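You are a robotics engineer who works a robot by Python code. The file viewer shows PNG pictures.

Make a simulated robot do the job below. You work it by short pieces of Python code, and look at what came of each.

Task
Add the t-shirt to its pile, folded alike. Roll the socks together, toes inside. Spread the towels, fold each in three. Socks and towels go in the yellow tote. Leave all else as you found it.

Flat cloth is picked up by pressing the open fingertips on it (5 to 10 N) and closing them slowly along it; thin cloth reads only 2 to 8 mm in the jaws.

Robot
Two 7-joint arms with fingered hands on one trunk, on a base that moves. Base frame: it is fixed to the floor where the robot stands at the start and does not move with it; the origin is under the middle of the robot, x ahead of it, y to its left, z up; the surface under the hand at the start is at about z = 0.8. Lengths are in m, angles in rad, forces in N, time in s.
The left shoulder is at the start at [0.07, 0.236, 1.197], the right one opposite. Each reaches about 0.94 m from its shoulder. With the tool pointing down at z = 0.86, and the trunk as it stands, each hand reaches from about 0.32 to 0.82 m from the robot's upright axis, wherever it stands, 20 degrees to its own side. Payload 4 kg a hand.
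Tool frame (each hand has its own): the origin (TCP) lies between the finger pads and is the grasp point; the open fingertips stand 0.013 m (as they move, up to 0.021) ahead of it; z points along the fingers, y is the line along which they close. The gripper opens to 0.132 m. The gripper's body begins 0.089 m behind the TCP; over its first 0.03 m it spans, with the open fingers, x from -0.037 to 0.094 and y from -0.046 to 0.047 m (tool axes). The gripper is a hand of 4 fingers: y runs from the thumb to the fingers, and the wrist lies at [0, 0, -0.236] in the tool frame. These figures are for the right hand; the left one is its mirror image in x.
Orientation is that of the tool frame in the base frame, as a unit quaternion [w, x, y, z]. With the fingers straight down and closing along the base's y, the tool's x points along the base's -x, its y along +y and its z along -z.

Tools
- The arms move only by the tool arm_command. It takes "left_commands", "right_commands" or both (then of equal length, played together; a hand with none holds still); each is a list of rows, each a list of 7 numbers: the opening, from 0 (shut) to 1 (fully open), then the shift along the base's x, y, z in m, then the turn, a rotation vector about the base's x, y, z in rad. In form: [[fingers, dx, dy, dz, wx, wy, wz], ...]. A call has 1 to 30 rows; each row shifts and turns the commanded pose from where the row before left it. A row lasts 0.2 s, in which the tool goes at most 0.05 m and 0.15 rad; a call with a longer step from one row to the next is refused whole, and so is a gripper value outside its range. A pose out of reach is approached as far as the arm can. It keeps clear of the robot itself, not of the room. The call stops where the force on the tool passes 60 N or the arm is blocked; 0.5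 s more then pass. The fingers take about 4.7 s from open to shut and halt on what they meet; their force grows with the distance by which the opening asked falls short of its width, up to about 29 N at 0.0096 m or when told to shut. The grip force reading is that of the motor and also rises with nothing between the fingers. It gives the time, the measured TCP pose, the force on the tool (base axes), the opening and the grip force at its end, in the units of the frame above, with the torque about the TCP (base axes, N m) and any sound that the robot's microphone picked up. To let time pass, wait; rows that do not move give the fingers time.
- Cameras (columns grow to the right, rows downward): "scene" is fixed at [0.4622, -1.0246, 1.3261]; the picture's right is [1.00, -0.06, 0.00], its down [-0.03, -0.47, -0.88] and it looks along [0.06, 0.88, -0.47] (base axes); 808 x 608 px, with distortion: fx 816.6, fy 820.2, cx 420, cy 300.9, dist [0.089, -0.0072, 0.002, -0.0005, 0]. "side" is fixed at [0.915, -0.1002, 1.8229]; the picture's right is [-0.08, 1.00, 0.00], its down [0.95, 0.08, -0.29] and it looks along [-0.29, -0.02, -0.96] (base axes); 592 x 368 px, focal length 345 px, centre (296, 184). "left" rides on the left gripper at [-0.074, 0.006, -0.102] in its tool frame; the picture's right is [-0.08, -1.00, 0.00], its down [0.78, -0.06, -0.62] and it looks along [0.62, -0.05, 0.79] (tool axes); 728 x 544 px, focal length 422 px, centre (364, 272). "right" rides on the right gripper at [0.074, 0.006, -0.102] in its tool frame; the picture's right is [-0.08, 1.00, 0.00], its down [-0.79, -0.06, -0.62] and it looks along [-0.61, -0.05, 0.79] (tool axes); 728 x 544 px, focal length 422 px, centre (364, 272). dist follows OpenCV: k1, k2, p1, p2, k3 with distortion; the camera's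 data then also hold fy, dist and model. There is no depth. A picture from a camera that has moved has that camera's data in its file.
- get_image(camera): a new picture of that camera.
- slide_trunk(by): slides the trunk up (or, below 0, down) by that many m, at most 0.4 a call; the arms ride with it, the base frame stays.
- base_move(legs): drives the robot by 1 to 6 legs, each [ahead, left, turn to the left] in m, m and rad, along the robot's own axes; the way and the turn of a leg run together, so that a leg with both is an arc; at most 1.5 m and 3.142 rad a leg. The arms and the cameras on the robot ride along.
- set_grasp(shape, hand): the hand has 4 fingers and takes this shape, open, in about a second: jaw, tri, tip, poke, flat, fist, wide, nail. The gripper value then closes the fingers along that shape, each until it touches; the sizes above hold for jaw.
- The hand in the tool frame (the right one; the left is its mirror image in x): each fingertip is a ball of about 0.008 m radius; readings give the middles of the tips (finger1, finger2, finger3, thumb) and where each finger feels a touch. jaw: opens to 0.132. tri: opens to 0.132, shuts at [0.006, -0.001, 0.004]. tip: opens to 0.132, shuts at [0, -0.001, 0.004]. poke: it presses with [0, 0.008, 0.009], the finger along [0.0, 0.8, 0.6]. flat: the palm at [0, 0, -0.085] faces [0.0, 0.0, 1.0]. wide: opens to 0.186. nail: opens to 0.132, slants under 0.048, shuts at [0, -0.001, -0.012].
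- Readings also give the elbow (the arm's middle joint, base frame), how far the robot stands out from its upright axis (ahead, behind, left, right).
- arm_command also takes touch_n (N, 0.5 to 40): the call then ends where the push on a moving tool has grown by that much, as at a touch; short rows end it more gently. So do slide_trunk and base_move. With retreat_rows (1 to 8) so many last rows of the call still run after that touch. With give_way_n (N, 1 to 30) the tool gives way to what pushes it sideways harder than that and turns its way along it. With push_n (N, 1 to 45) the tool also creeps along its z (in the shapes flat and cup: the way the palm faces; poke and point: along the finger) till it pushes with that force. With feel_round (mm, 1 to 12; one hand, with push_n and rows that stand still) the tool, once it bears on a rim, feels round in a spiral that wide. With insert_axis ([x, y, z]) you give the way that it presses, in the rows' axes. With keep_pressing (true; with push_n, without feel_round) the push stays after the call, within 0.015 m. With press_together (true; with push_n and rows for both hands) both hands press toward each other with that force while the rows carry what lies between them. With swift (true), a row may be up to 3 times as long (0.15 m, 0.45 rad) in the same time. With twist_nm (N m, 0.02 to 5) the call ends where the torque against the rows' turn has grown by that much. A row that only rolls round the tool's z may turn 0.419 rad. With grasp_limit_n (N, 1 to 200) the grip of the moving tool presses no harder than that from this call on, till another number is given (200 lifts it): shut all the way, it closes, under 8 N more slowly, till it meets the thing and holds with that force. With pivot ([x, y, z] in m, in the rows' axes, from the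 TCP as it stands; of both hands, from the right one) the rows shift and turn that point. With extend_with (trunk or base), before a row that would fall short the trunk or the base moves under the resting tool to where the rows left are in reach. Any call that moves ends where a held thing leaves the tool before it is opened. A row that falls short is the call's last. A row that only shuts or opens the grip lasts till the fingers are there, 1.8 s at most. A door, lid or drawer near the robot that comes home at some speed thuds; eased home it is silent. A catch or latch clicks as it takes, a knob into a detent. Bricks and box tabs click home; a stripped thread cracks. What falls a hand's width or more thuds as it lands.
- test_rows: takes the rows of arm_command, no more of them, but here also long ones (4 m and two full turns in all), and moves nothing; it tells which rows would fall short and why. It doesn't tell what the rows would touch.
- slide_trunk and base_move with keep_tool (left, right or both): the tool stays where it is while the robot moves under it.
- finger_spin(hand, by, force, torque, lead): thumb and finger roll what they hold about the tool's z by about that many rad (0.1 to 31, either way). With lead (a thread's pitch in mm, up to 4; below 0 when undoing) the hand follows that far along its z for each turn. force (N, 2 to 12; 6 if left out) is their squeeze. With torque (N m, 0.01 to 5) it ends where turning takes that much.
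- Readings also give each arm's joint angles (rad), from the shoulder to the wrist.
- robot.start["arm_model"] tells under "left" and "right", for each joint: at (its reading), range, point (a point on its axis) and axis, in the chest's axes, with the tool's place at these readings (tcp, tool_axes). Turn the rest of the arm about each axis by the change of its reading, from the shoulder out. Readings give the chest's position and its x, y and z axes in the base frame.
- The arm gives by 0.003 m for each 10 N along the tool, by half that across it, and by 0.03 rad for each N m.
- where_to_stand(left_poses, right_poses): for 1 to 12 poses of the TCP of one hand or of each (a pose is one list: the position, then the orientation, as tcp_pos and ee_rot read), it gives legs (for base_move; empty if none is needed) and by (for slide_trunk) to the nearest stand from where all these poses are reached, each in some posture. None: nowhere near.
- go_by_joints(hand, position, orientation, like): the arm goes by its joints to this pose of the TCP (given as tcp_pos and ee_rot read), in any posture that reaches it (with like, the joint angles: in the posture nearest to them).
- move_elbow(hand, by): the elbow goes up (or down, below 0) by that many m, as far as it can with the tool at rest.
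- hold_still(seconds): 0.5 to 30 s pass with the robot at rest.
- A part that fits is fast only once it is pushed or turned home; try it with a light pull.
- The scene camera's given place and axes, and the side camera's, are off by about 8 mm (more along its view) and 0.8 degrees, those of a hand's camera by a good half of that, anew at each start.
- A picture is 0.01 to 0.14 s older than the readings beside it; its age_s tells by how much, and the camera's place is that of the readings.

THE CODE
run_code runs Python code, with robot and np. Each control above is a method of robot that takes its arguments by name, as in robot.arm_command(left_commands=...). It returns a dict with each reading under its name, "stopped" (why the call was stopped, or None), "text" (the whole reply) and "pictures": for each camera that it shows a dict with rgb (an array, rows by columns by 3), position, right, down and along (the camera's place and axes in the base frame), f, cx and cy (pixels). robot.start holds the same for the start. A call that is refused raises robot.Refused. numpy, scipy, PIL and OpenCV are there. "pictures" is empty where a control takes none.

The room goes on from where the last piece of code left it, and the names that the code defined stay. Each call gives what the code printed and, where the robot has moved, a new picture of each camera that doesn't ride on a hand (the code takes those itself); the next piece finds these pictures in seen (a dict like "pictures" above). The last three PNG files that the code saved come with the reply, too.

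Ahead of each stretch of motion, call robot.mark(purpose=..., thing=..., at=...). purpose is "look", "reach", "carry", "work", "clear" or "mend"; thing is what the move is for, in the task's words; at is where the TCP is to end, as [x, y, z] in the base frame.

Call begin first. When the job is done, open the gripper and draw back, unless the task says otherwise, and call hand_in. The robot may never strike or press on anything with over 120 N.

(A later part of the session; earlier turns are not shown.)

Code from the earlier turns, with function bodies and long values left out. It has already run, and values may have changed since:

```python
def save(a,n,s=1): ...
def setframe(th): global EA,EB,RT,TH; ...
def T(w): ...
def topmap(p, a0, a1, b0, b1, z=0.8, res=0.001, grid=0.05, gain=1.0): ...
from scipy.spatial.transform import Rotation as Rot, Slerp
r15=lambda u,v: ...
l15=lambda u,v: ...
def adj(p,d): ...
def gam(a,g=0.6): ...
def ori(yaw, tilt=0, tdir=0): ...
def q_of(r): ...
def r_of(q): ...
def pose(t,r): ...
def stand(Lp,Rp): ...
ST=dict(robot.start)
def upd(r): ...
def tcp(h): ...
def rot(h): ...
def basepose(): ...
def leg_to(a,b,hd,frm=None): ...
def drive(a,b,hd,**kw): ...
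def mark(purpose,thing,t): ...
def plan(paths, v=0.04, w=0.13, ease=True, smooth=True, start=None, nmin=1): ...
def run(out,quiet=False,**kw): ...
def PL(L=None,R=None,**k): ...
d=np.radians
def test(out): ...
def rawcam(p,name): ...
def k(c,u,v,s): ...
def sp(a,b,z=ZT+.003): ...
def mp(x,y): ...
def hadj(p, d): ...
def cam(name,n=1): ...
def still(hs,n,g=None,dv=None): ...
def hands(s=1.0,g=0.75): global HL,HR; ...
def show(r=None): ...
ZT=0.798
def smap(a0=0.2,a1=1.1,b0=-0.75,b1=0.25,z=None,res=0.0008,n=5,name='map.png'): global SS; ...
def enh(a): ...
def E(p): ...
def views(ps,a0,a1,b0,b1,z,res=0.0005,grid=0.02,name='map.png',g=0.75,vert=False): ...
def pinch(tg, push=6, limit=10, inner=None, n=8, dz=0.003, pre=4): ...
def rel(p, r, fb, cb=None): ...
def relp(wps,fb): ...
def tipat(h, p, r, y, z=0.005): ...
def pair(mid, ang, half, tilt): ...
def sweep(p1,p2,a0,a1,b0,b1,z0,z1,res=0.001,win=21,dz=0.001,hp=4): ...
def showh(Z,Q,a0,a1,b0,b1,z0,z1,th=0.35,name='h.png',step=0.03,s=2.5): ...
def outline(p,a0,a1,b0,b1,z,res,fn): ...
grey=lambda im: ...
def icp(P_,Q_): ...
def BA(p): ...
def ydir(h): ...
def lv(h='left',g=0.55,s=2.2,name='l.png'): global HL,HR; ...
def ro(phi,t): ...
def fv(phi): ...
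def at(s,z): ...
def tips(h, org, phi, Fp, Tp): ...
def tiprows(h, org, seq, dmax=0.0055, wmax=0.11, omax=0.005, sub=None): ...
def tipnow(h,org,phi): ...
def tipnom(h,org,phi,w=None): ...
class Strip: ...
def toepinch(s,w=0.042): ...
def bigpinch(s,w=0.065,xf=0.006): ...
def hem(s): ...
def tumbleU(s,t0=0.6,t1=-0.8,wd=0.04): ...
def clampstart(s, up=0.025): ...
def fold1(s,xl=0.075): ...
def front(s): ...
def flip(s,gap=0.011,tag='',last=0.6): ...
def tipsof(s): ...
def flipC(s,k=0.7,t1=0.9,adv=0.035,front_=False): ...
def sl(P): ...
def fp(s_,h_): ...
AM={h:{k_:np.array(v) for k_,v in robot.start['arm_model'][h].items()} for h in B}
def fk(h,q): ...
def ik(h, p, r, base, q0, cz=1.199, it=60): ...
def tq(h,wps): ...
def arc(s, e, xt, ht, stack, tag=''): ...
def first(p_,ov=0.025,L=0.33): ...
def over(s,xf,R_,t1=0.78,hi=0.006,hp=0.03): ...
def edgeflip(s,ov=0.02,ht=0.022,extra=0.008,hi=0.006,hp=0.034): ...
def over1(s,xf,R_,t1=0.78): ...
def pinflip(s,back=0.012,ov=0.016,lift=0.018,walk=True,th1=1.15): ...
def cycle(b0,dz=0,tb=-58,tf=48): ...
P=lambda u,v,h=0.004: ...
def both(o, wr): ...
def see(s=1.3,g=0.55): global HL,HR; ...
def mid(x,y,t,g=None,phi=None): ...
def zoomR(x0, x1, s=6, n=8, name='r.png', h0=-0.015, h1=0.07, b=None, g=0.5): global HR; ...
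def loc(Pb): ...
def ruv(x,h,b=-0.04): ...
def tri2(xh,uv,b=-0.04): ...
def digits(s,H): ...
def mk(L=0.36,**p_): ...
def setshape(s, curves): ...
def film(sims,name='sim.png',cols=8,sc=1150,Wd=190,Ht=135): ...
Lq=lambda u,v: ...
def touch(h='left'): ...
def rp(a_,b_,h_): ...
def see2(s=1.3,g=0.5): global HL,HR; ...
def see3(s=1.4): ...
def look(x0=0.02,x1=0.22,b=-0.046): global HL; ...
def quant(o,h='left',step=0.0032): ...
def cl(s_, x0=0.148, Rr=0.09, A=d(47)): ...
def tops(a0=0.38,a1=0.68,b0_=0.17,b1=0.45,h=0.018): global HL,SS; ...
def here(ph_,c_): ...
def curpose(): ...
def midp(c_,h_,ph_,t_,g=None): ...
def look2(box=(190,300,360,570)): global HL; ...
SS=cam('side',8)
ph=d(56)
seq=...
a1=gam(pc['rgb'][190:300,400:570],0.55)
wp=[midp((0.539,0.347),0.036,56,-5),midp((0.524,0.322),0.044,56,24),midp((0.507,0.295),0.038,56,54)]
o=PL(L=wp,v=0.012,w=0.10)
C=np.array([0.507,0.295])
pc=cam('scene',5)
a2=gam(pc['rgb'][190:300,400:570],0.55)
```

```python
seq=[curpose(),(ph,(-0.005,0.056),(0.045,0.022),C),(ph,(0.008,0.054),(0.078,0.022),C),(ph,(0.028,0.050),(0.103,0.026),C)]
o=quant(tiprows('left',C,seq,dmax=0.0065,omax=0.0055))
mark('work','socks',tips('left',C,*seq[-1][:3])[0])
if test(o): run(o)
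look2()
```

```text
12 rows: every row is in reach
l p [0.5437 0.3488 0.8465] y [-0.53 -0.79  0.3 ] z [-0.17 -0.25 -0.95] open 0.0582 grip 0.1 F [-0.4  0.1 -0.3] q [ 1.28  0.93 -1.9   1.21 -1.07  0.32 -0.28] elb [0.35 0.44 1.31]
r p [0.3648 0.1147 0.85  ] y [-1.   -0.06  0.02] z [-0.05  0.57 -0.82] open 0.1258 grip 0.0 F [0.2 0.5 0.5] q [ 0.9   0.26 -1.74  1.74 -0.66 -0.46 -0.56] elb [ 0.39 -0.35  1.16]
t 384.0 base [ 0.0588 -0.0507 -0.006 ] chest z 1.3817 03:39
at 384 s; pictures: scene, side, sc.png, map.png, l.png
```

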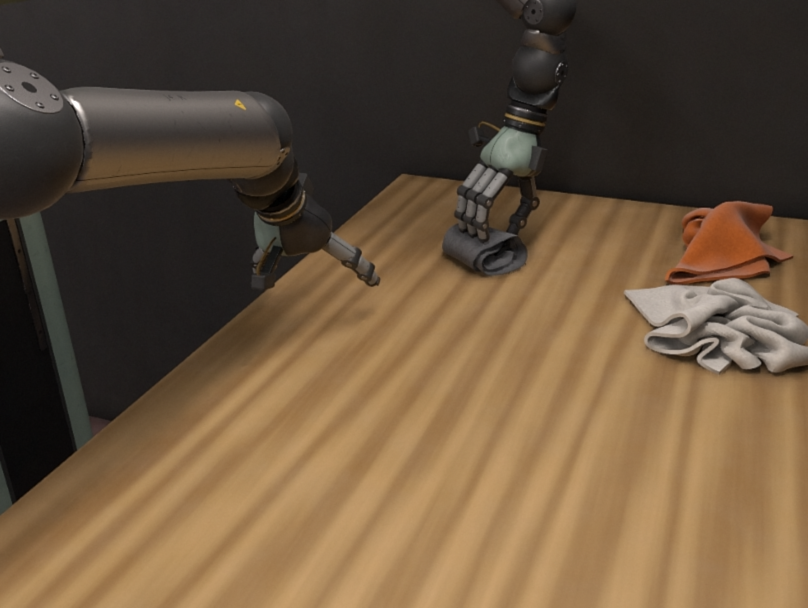

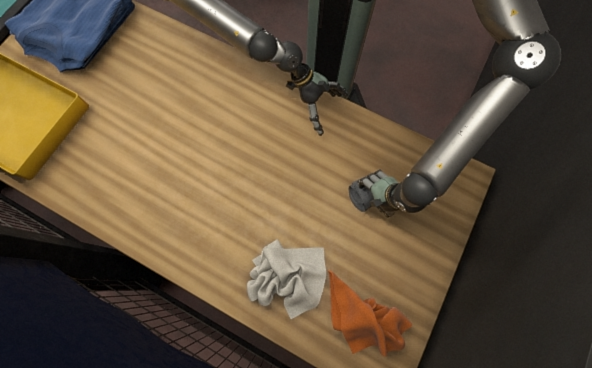

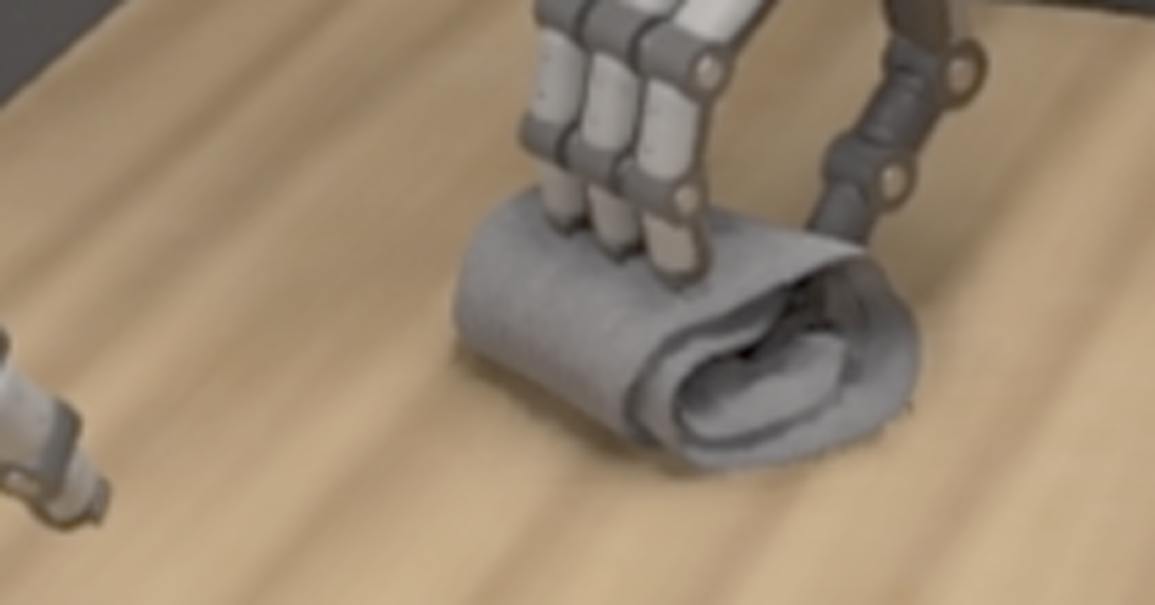

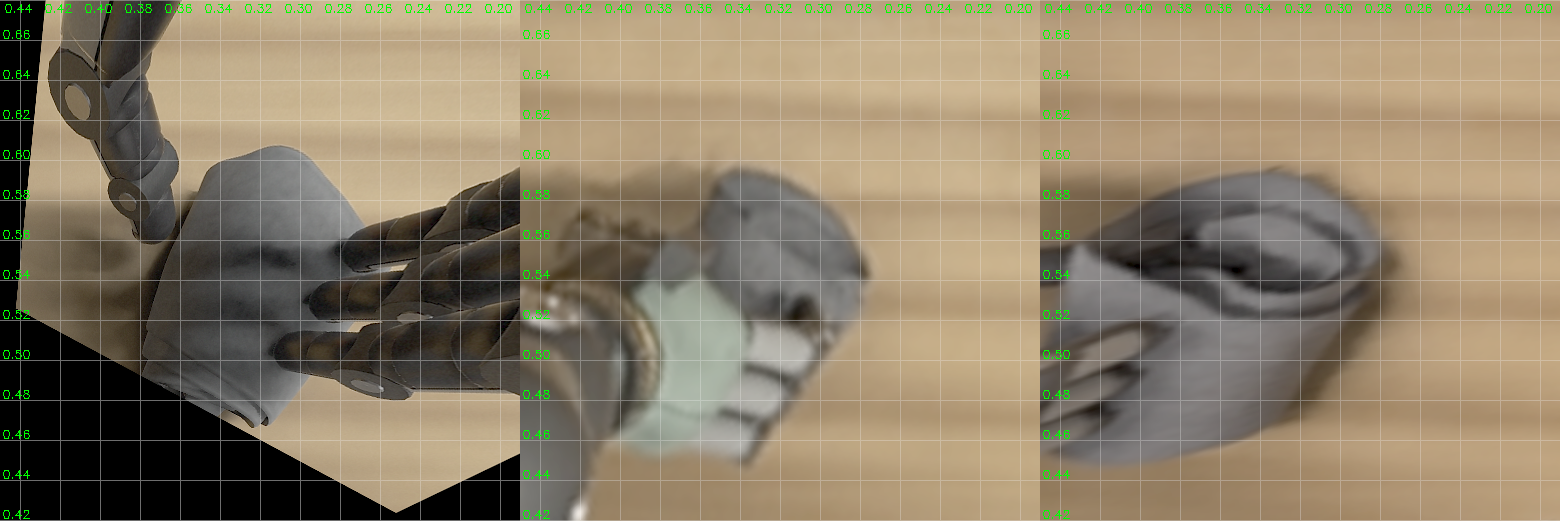

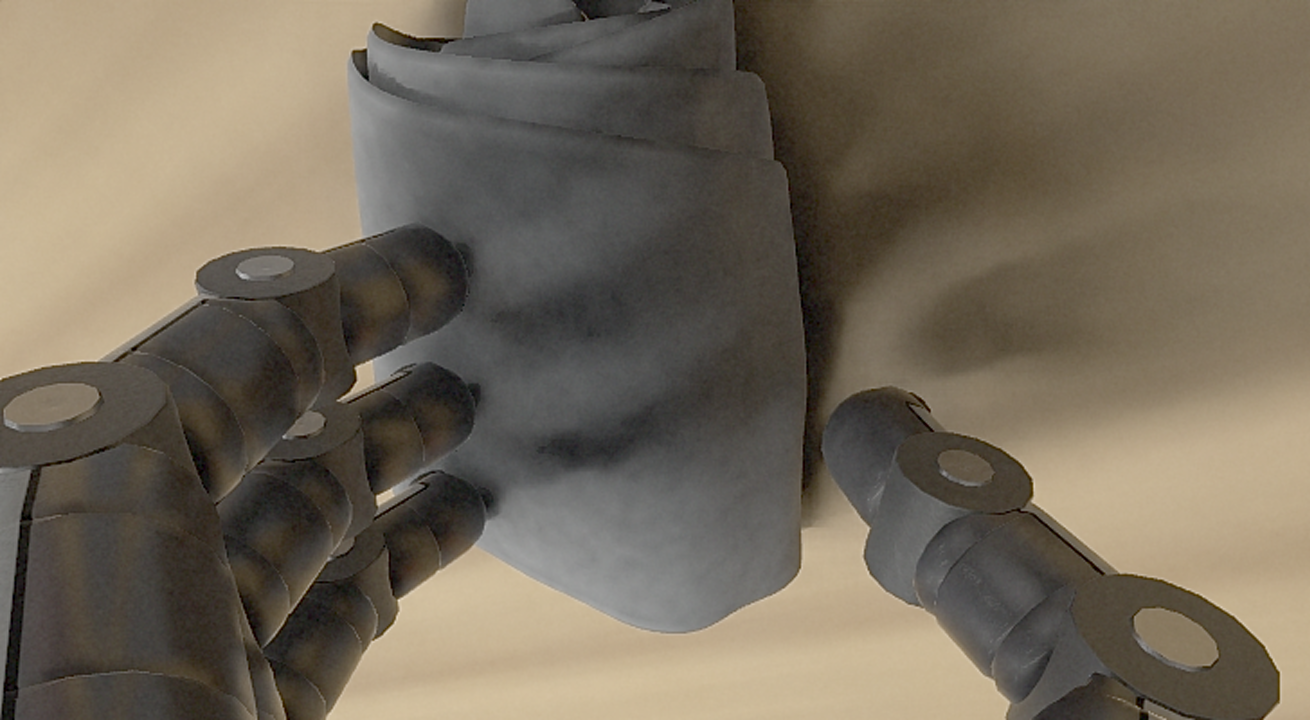

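```python
print(ST['stands out'],ST['trunk travel left (down, up)'])
qL=ST['left_joint angles'];qR=ST['right_joint angles']
print(AM['left']['range'].T)
bp=basepose()
for cz in (1.38,1.32,1.28,1.24,1.2):
    for p_,y_ in (((0.785,0.275,0.82),165),((0.52,-0.18,0.82),225)):
        q,e,el,m=ik('left',p_,ori(d(y_)),bp,qL,cz);print(cz,p_,np.round(q,2),round(e,4),np.round(el,2),round(m,2))
print(tq('left',[((0.785,0.275,0.82),ori(d(165)))]))
```

```text
[0.58, 0.29, 0.57, 0.35] [-0.86, 0.08]
[[-1.1519 -0.4014 -2.5656  0.0349 -1.4661 -2.0071 -3.002 ]
 [ 2.9671  2.5656  2.5656  2.5133  1.4661  2.0071  3.002 ]]
1.38 (0.785, 0.275, 0.82) [ 1.21  0.1  -2.57  0.07 -0.08  1.12 -0.49] 0.2148 [0.45 0.23 1.27] 0.0
1.38 (0.52, -0.18, 0.82) [ 1.07 -0.25 -1.66  0.82 -1.26 -0.38  0.25] 0.0 [0.41 0.07 1.22] 0.15
1.32 (0.785, 0.275, 0.82) [ 1.32  0.14 -2.57  0.18 -0.12  1.14 -0.52] 0.205 [0.46 0.22 1.21] 0.0
1.32 (0.52, -0.18, 0.82) [ 1.31 -0.23 -1.86  1.07 -1.25 -0.11  0.54] 0.0 [0.44 0.07 1.23] 0.17
1.28 (0.785, 0.275, 0.82) [ 1.4   0.12 -2.57  0.26 -0.53  1.08 -0.89] 0.1411 [0.46 0.21 1.2 ] 0.0
1.28 (0.52, -0.18, 0.82) [ 1.44 -0.22 -1.92  1.19 -1.23  0.    0.65] 0.0 [0.45 0.08 1.23] 0.18
1.24 (0.785, 0.275, 0.82) [ 1.49  0.13 -2.57  0.33 -0.75  1.03 -1.08] 0.097 [0.47 0.21 1.19] 0.0
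1.24 (0.52, -0.18, 0.82) [ 1.57 -0.22 -1.94  1.28 -1.21  0.1   0.74] 0.0 [0.46 0.08 1.23] 0.19
1.2 (0.785, 0.275, 0.82) [ 1.56  0.14 -2.57  0.38 -0.89  1.   -1.2 ] 0.0691 [0.47 0.21 1.17] 0.0
1.2 (0.52, -0.18, 0.82) [ 1.69 -0.21 -1.96  1.36 -1.19  0.2   0.8 ] 0.0 [0.46 0.08 1.23] 0.19
left hand would fall short: row 1 (row 1: joint 3 at its end (1 is at the shoulder); short by 0.076 m and 0.367 rad; the last pose is in reach with the trunk moved by -0.1 m; with extend_with the robot looks for a place from which the rows are in reach)
at 384 s; pictures: scene, side
```

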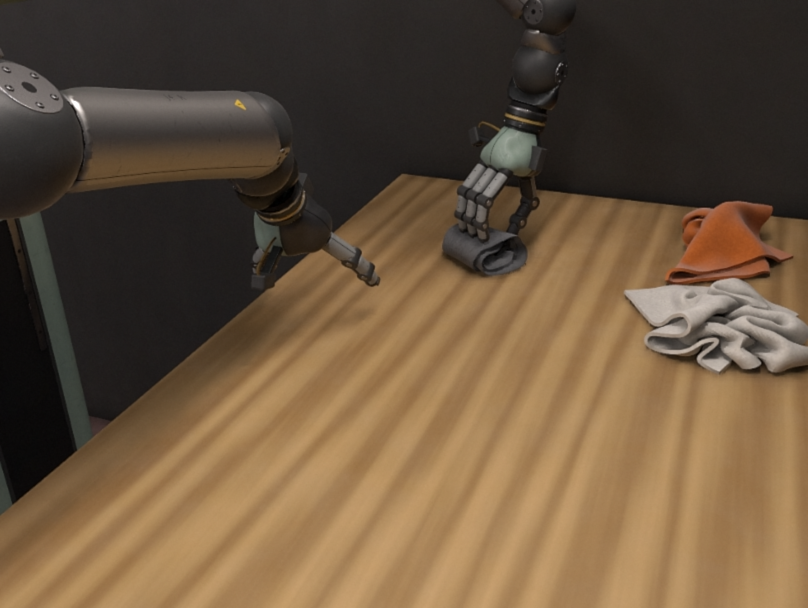

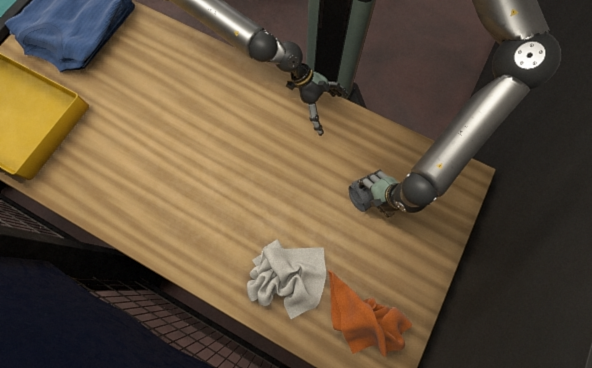

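```python
from scipy.optimize import least_squares
def ik2(h,p,r,base,q0,cz=1.2):
    Rb=Rot.from_rotvec([0,0,base[2]]).as_matrix();c=np.array([base[0],base[1],cz])
    pc_=Rb.T@(np.array(p)-c);Rc=Rb.T@RT.T@r.as_matrix();lo,hi=AM[h]['range'].T;q0=np.clip(np.array(q0,float),lo+0.03,hi-0.03)
    def res(q):
        P_,R_,pts,axs=fk(h,q);x_=(q-(lo+hi)/2)/((hi-lo)/2)
        return np.r_[pc_-P_,0.3*Rot.from_matrix(Rc@R_.T).as_rotvec(),0.002*(q-q0),0.004*x_**6]
    s=least_squares(res,q0,bounds=(lo+0.02,hi-0.02));q=s.x;P_,R_,pts,axs=fk(h,q)
    return q,np.linalg.norm(s.fun[:6]),Rb@pts[3]+c,np.min(np.minimum(q-lo,hi-q))
DZ=0.17
L=[(tcp('left')+[0,0.003,0.05],None,0.04),((0.66,0.31,0.99),ori(d(205),d(5),d(0))),((0.775,0.275,0.88+DZ),ori(d(170),d(6),d(0)),0.03)]
R=[(tcp('right')+[0.01,-0.02,0.05],None,0.1),((0.42,-0.12,1.02),ori(d(180),d(18),d(90)),0.06),((0.46,-0.38,0.95+DZ),ori(d(180),d(5),d(0)),0.05)]
o=PL(L=L,R=R,v=0.04)
mark('reach','white towel',(0.775,0.275,0.88))
if test(o):
    run(o)
    show(upd(robot.slide_trunk(by=-DZ)))
    lv('left',g=0.8,s=2)
    HL=cam('left',3);save(gam(HL['rgb'],0.8),'l.png',1.8)
    pc=cam('scene',8);save(gam(pc['rgb'][190:300,400:570],0.55),'sc.png',5.5)
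```

```text
16 rows: every row is in reach
l p [0.7746 0.2749 1.0487] y [-0.98  0.17 -0.11] z [ 0.11 -0.   -0.99] open 0.0304 grip 0.0 F [ 0.2 -0.4  0.2] q [ 1.7   0.46 -2.03  0.83 -1.23  0.31 -1.32] elb [0.45 0.31 1.41]
r p [ 0.4608 -0.3798  1.1197] y [-1.    0.   -0.08] z [ 0.08  0.   -1.  ] open 0.0497 grip 0.0 F [ 0.6 -0.1 -0.3] q [ 2.21  1.21 -2.11  2.34 -1.42  0.12 -0.49] elb [ 0.26 -0.6   1.46]
t 388.6 base [ 0.0588 -0.0507 -0.006 ] chest z 1.3815 03:42
l p [0.7738 0.2746 0.8799] y [-0.98  0.17 -0.11] z [ 0.11 -0.   -0.99] open 0.0304 grip 0.1 F [ 0.  -0.3 -0.1] q [ 1.71  0.46 -2.05  0.84 -1.22  0.32 -1.3 ] elb [0.45 0.31 1.24]
r p [ 0.46   -0.3799  0.9506] y [-1.    0.   -0.08] z [ 0.08  0.   -1.  ] open 0.0497 grip 0.1 F [ 0.1  0.  -0.3] q [ 2.22  1.21 -2.12  2.34 -1.42  0.13 -0.49] elb [ 0.26 -0.6   1.29]
t 391.2 base [ 0.0587 -0.0506 -0.006 ] chest z 1.2104 03:42
at 391 s; pictures: scene, side, l.png, sc.png
```

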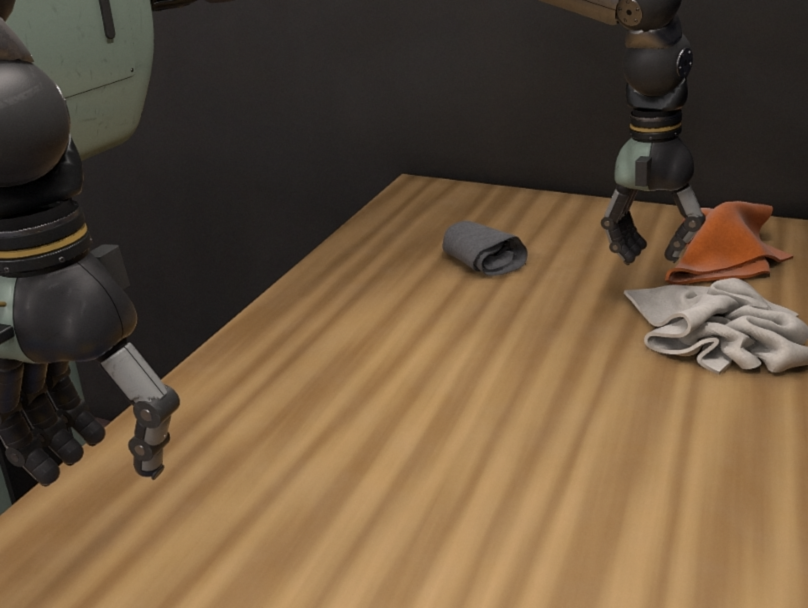

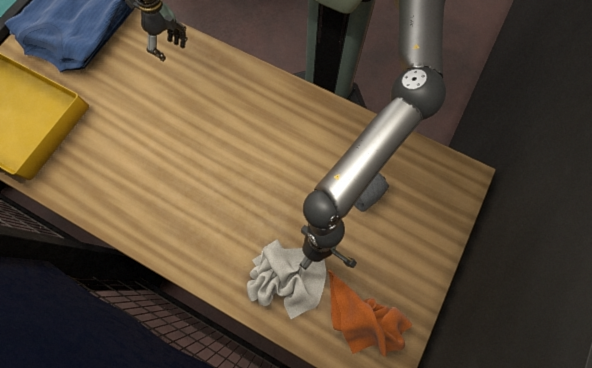

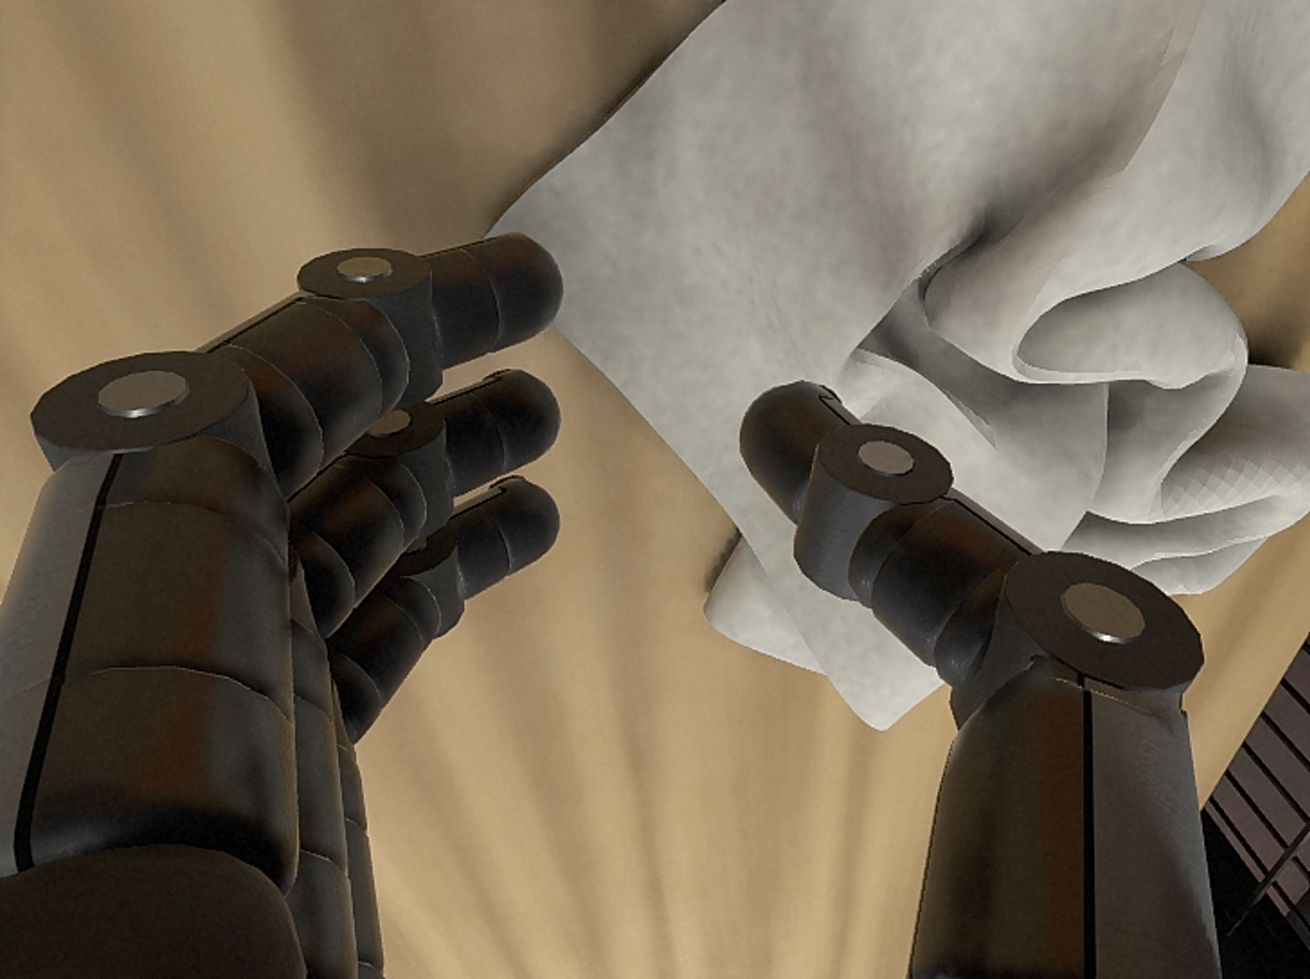

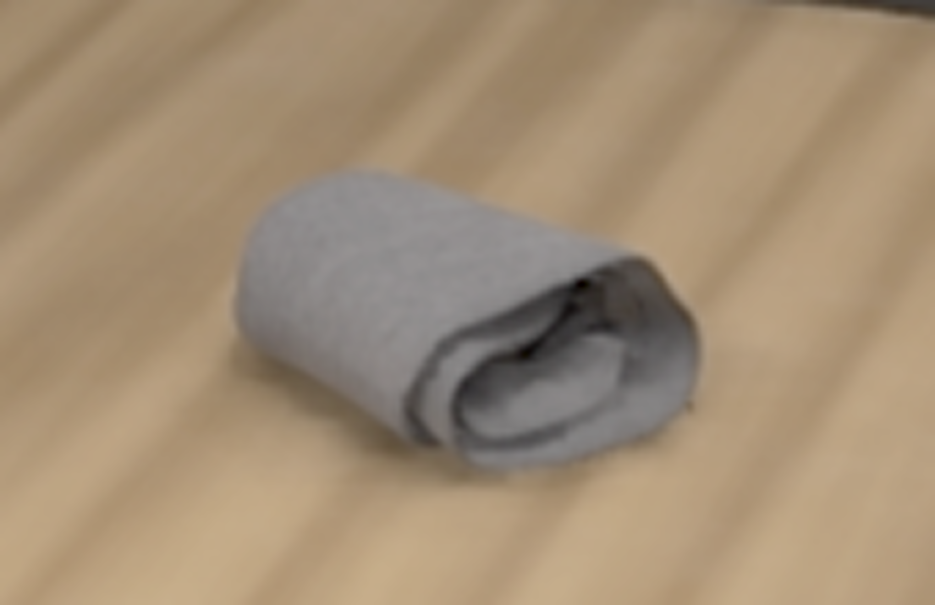

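```python
p0=np.array([0.797,0.274,0.8235]);r0=ori(d(168),d(4),0)
o=PL(L=[(p0,r0,0.03)],v=0.025)
mark('reach','white towel',p0)
wp=[((0.73,0.235,0.82),ori(d(178),d(3),0)),((0.63,0.11,0.82),ori(d(200),d(1),0)),((0.56,-0.02,0.82),ori(d(215))),((0.525,-0.11,0.82),ori(d(222)))]
print(tq('left',[(p0,r0)]+wp))
if test(o):
    run(o,quiet=True,touch_n=4)
    run(still(['left'],3),push_n=4)
    print(ST['left_fingertips'])
    HL=cam('left',3);save(gam(HL['rgb'],0.8),'l.png',1.5)
```

```text
every row is in reach
4 rows: every row is in reach
l p [0.7991 0.2737 0.8211] y [-0.98  0.21 -0.07] z [ 0.07  0.   -1.  ] open 0.0312 grip 0.1 F [-0.  -0.9  2. ] q [ 1.52  0.15 -2.45  0.3  -1.06  0.78 -1.36] elb [0.48 0.21 1.17]
r p [ 0.4601 -0.3804  0.9497] y [-1.    0.   -0.08] z [ 0.08  0.   -1.  ] open 0.0497 grip 0.0 F [ 0.4 -0.  -0.2] q [ 2.22  1.21 -2.13  2.34 -1.42  0.12 -0.49] elb [ 0.26 -0.6   1.29]
t 395.4 base [ 0.0588 -0.0507 -0.006 ] chest z 1.2107 03:43
[[-0.0228, 0.0234, 0.0055], [-0.0005, 0.0227, 0.0052], [0.0235, 0.0229, 0.0044], [-0.0002, -0.0257, 0.0047]]
at 395 s; pictures: scene, side, l.png
```

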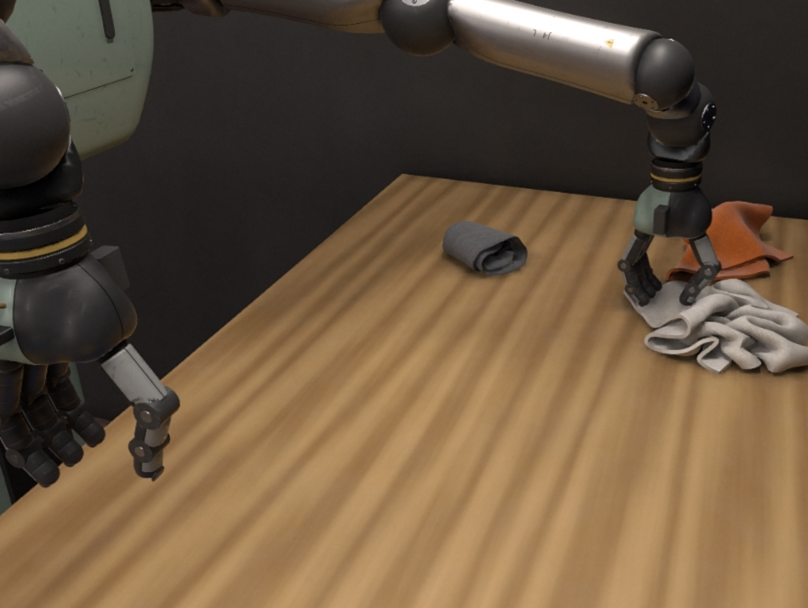

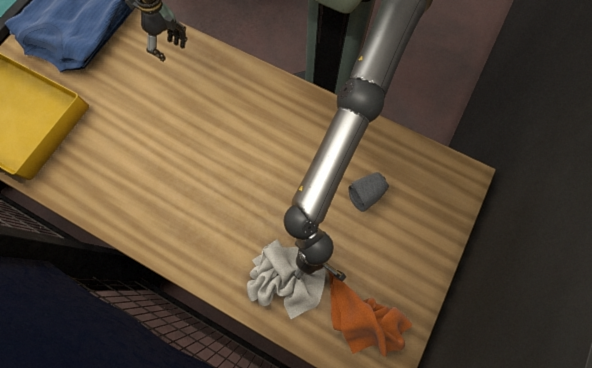

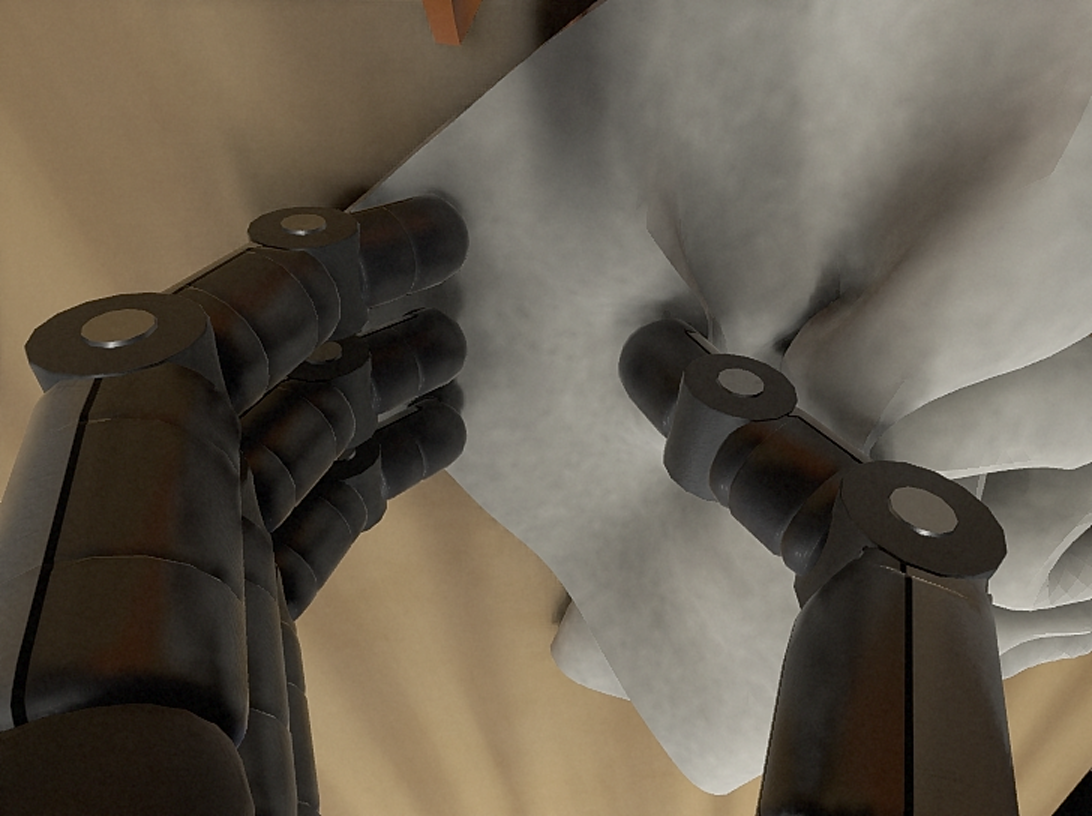

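```python
z_=tcp('left')[2]
wp=[((0.73,0.235,z_),ori(d(178),d(3),0)),((0.63,0.11,z_),ori(d(200),d(1),0)),((0.56,-0.02,z_),ori(d(215))),((0.525,-0.11,z_),ori(d(222)))]
o=PL(L=wp,v=0.022)
mark('work','white towel',wp[-1][0])
if test(o): run(o,push_n=4)
smap(0.3,1.04,-0.35,0.65,res=0.0008)
```

```text
23 rows: every row is in reach
  > left hand out of reach, approached as far as the arm can: row 2 (row 2: joint 4 at its end (1 is at the shoulder); short by 0.008 m and 0.017 rad)
l p [0.7744 0.262  0.8188] y [-0.99  0.16 -0.06] z [ 0.06  0.   -1.  ] open 0.0304 grip 0.0 F [ 0.7 -0.   2.7] q [ 1.44  0.09 -1.92 -0.   -1.36  0.36 -1.74] elb [0.47 0.18 1.16]
r p [ 0.4602 -0.3805  0.9497] y [-1.    0.   -0.08] z [ 0.08  0.   -1.  ] open 0.0497 grip 0.0 F [ 0.7 -0.4 -0.7] q [ 2.22  1.21 -2.13  2.34 -1.42  0.12 -0.49] elb [ 0.26 -0.6   1.29]
t 396.4 base [ 0.0588 -0.0507 -0.006 ] chest z 1.2108 03:43
at 396 s; pictures: scene, side, map.png
```

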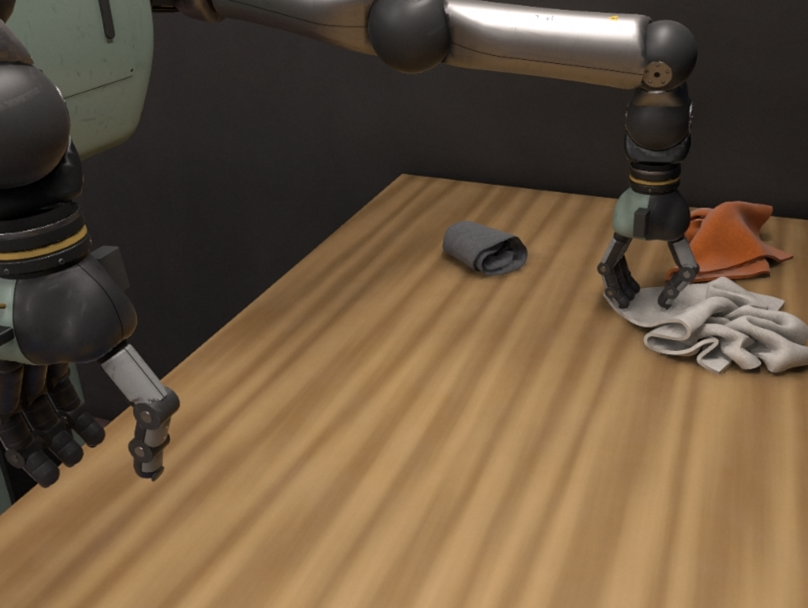

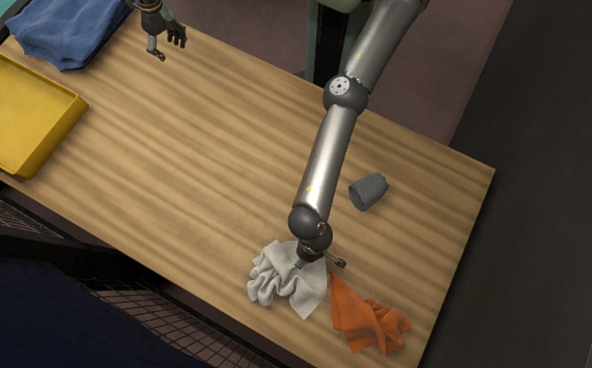

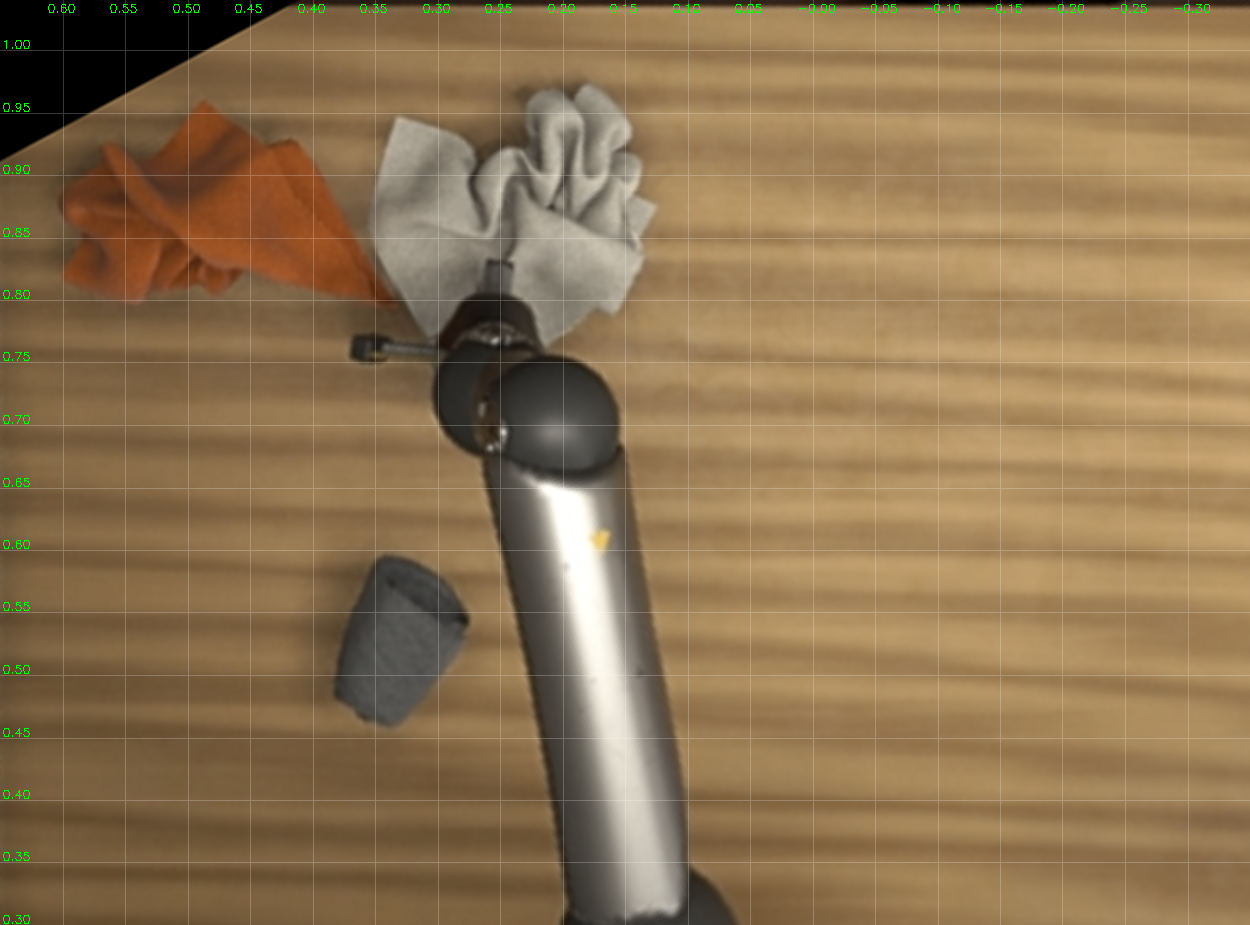

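```python
z_=tcp('left')[2]
wp=[((0.72,0.225,z_),ori(d(178),d(3),0)),((0.63,0.11,z_),ori(d(200),d(1),0)),((0.56,-0.02,z_),ori(d(215))),((0.525,-0.11,z_),ori(d(222)))]
o=PL(L=wp,v=0.02);test(o)
qL=ST['left_joint angles'];bp=basepose()
print(ik2('left',tcp('left'),rot('left'),bp,qL,1.21))
print(ik2('left',tcp('left'),rot('left'),bp,[1.7,0.46,-2.05,0.84,-1.22,0.32,-1.3],1.21))
print(AM['left']['point'],AM['left']['axis'],AM['left']['at'])
```

```text
24 rows: every row is in reach
(array([ 1.5219,  0.2409, -2.0857,  0.4173, -1.2298,  0.4369, -1.4423]), np.float64(9.616431383433814e-05), array([0.4692, 0.2387, 1.1794]), np.float64(0.23623361016616262))
(array([ 1.551 ,  0.2634, -2.1594,  0.5026, -1.176 ,  0.479 , -1.3628]), np.float64(0.00016826737926682923), array([0.4683, 0.2476, 1.1874]), np.float64(0.2900432990429147))
[[ 0.0659  0.1623  0.0005]
 [ 0.0659  0.2356  0.0005]
 [ 0.1345  0.2897  0.0573]
 [ 0.316   0.3936  0.1852]
 [ 0.4827  0.1749  0.1232]
 [ 0.5188  0.1887  0.0549]
 [ 0.519   0.1882 -0.0001]] [[ 0.     -1.      0.0001]
 [-0.638   0.0001  0.77  ]
 [-0.658  -0.5193 -0.5452]
 [ 0.3116  0.4713 -0.8251]
 [-0.805  -0.3303 -0.4928]
 [-0.3744  0.9272 -0.0098]
 [-0.0043  0.0089  1.    ]] [ 2.2593  0.5461 -2.1551  1.8165 -1.2362  0.5147 -1.9522]
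at 396 s; pictures: scene, side
```

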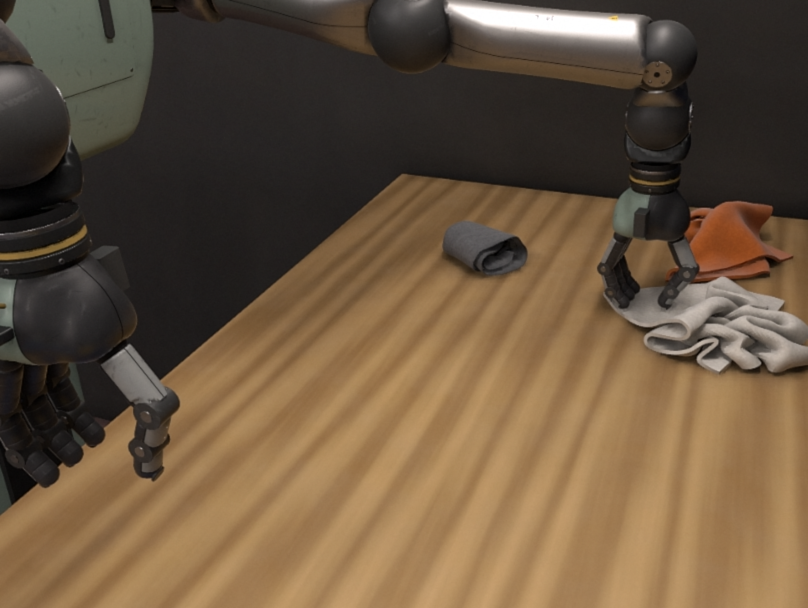

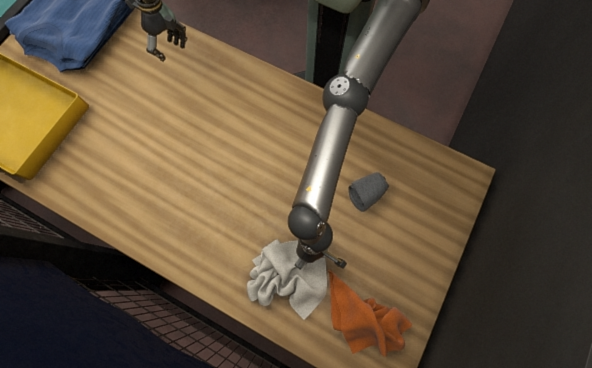

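```python
N=len(o['left'])
mark('work','white towel',wp[-1][0])
o1={'left':[list(r_) for r_ in o['left'][:4]]};o1['left'][0][3]-=0.0004
r=run(o1)
if ST['left_joint angles'][3]>0.3:
    run({'left':o['left'][4:]},push_n=4)
smap(0.3,1.04,-0.35,0.65,res=0.0008)
```

```text
l p [0.7164 0.2242 0.8201] y [-1.    0.02 -0.05] z [ 0.05 -0.   -1.  ] open 0.0296 grip 0.1 F [0.8 0.8 3.9] q [ 1.46  0.56 -1.6   1.06 -1.39 -0.06 -1.09] elb [0.44 0.34 1.17]
r p [ 0.4601 -0.3801  0.95  ] y [-1.    0.   -0.08] z [ 0.08  0.   -1.  ] open 0.0497 grip 0.1 F [ 0.3 -0.6 -0.6] q [ 2.22  1.21 -2.13  2.33 -1.42  0.13 -0.49] elb [ 0.26 -0.6   1.29]
t 398.7 base [ 0.0587 -0.0506 -0.006 ] chest z 1.2102 03:43
l p [ 0.5226 -0.1072  0.8194] y [-0.74 -0.67  0.  ] z [-0.  0. -1.] open 0.0302 grip 0.2 F [0.7 1.5 3.7] q [ 1.44  0.06 -1.64  1.53 -1.48 -0.12  0.64] elb [0.48 0.17 1.16]
r p [ 0.4601 -0.3804  0.9498] y [-1.    0.   -0.08] z [ 0.08  0.   -1.  ] open 0.0497 grip 0.2 F [ 0.3 -0.1 -0.4] q [ 2.22  1.2  -2.12  2.33 -1.42  0.13 -0.49] elb [ 0.26 -0.6   1.29]
t 403.4 base [ 0.0587 -0.0506 -0.006 ] chest z 1.21 03:44
at 403 s; pictures: scene, side, map.png
```

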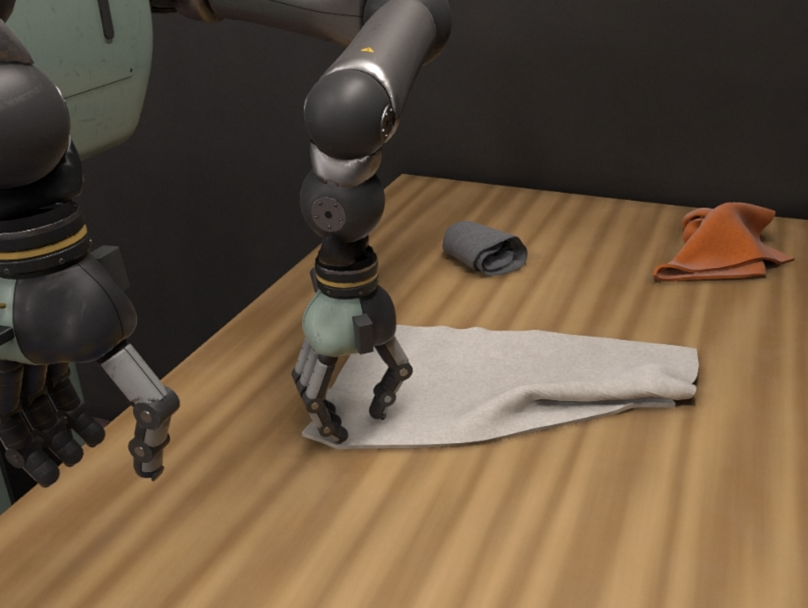

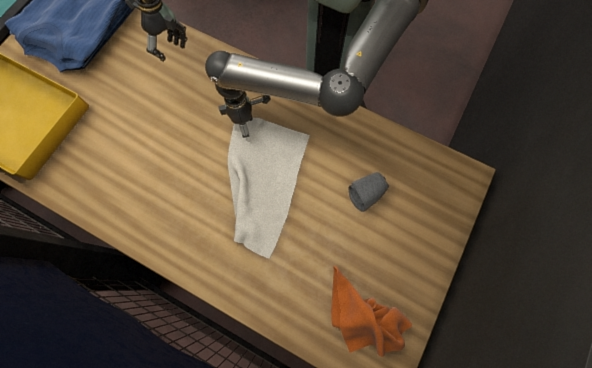

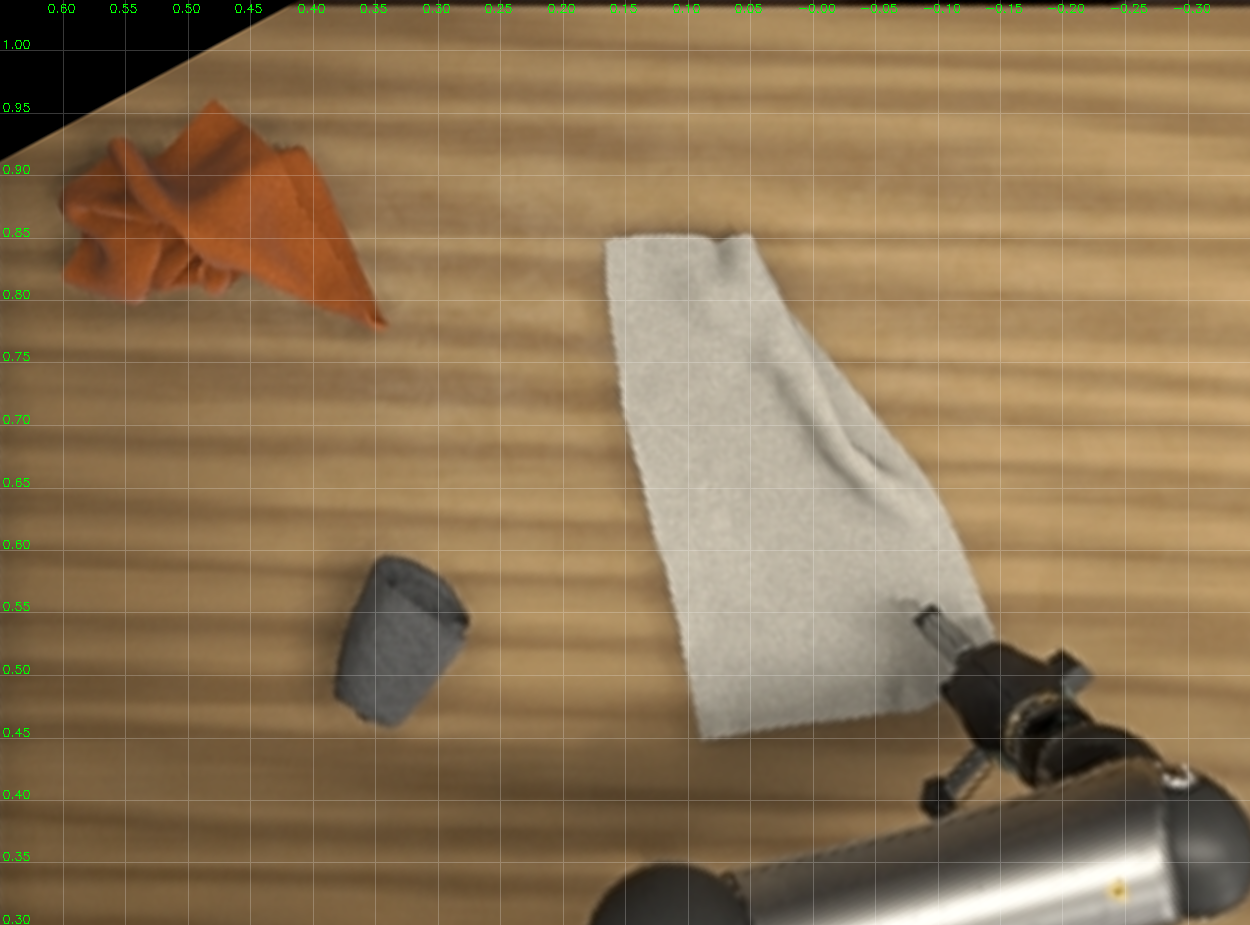

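```python
pc=cam('scene',8);save(gam(pc['rgb'][310:460,430:720],0.9),'sc.png',5)
SS=cam('side',8);HL=cam('left',3);HR=cam('right',3)
views([SS,pc],0.42,0.9,-0.2,0.2,ZT+0.004,res=0.0006,grid=0.05,g=1.0)
save(gam(np.hstack([HL['rgb'],HR['rgb']]),0.8),'hands.png',1.0)
```

```text
at 403 s; pictures: sc.png, map.png, hands.png
```

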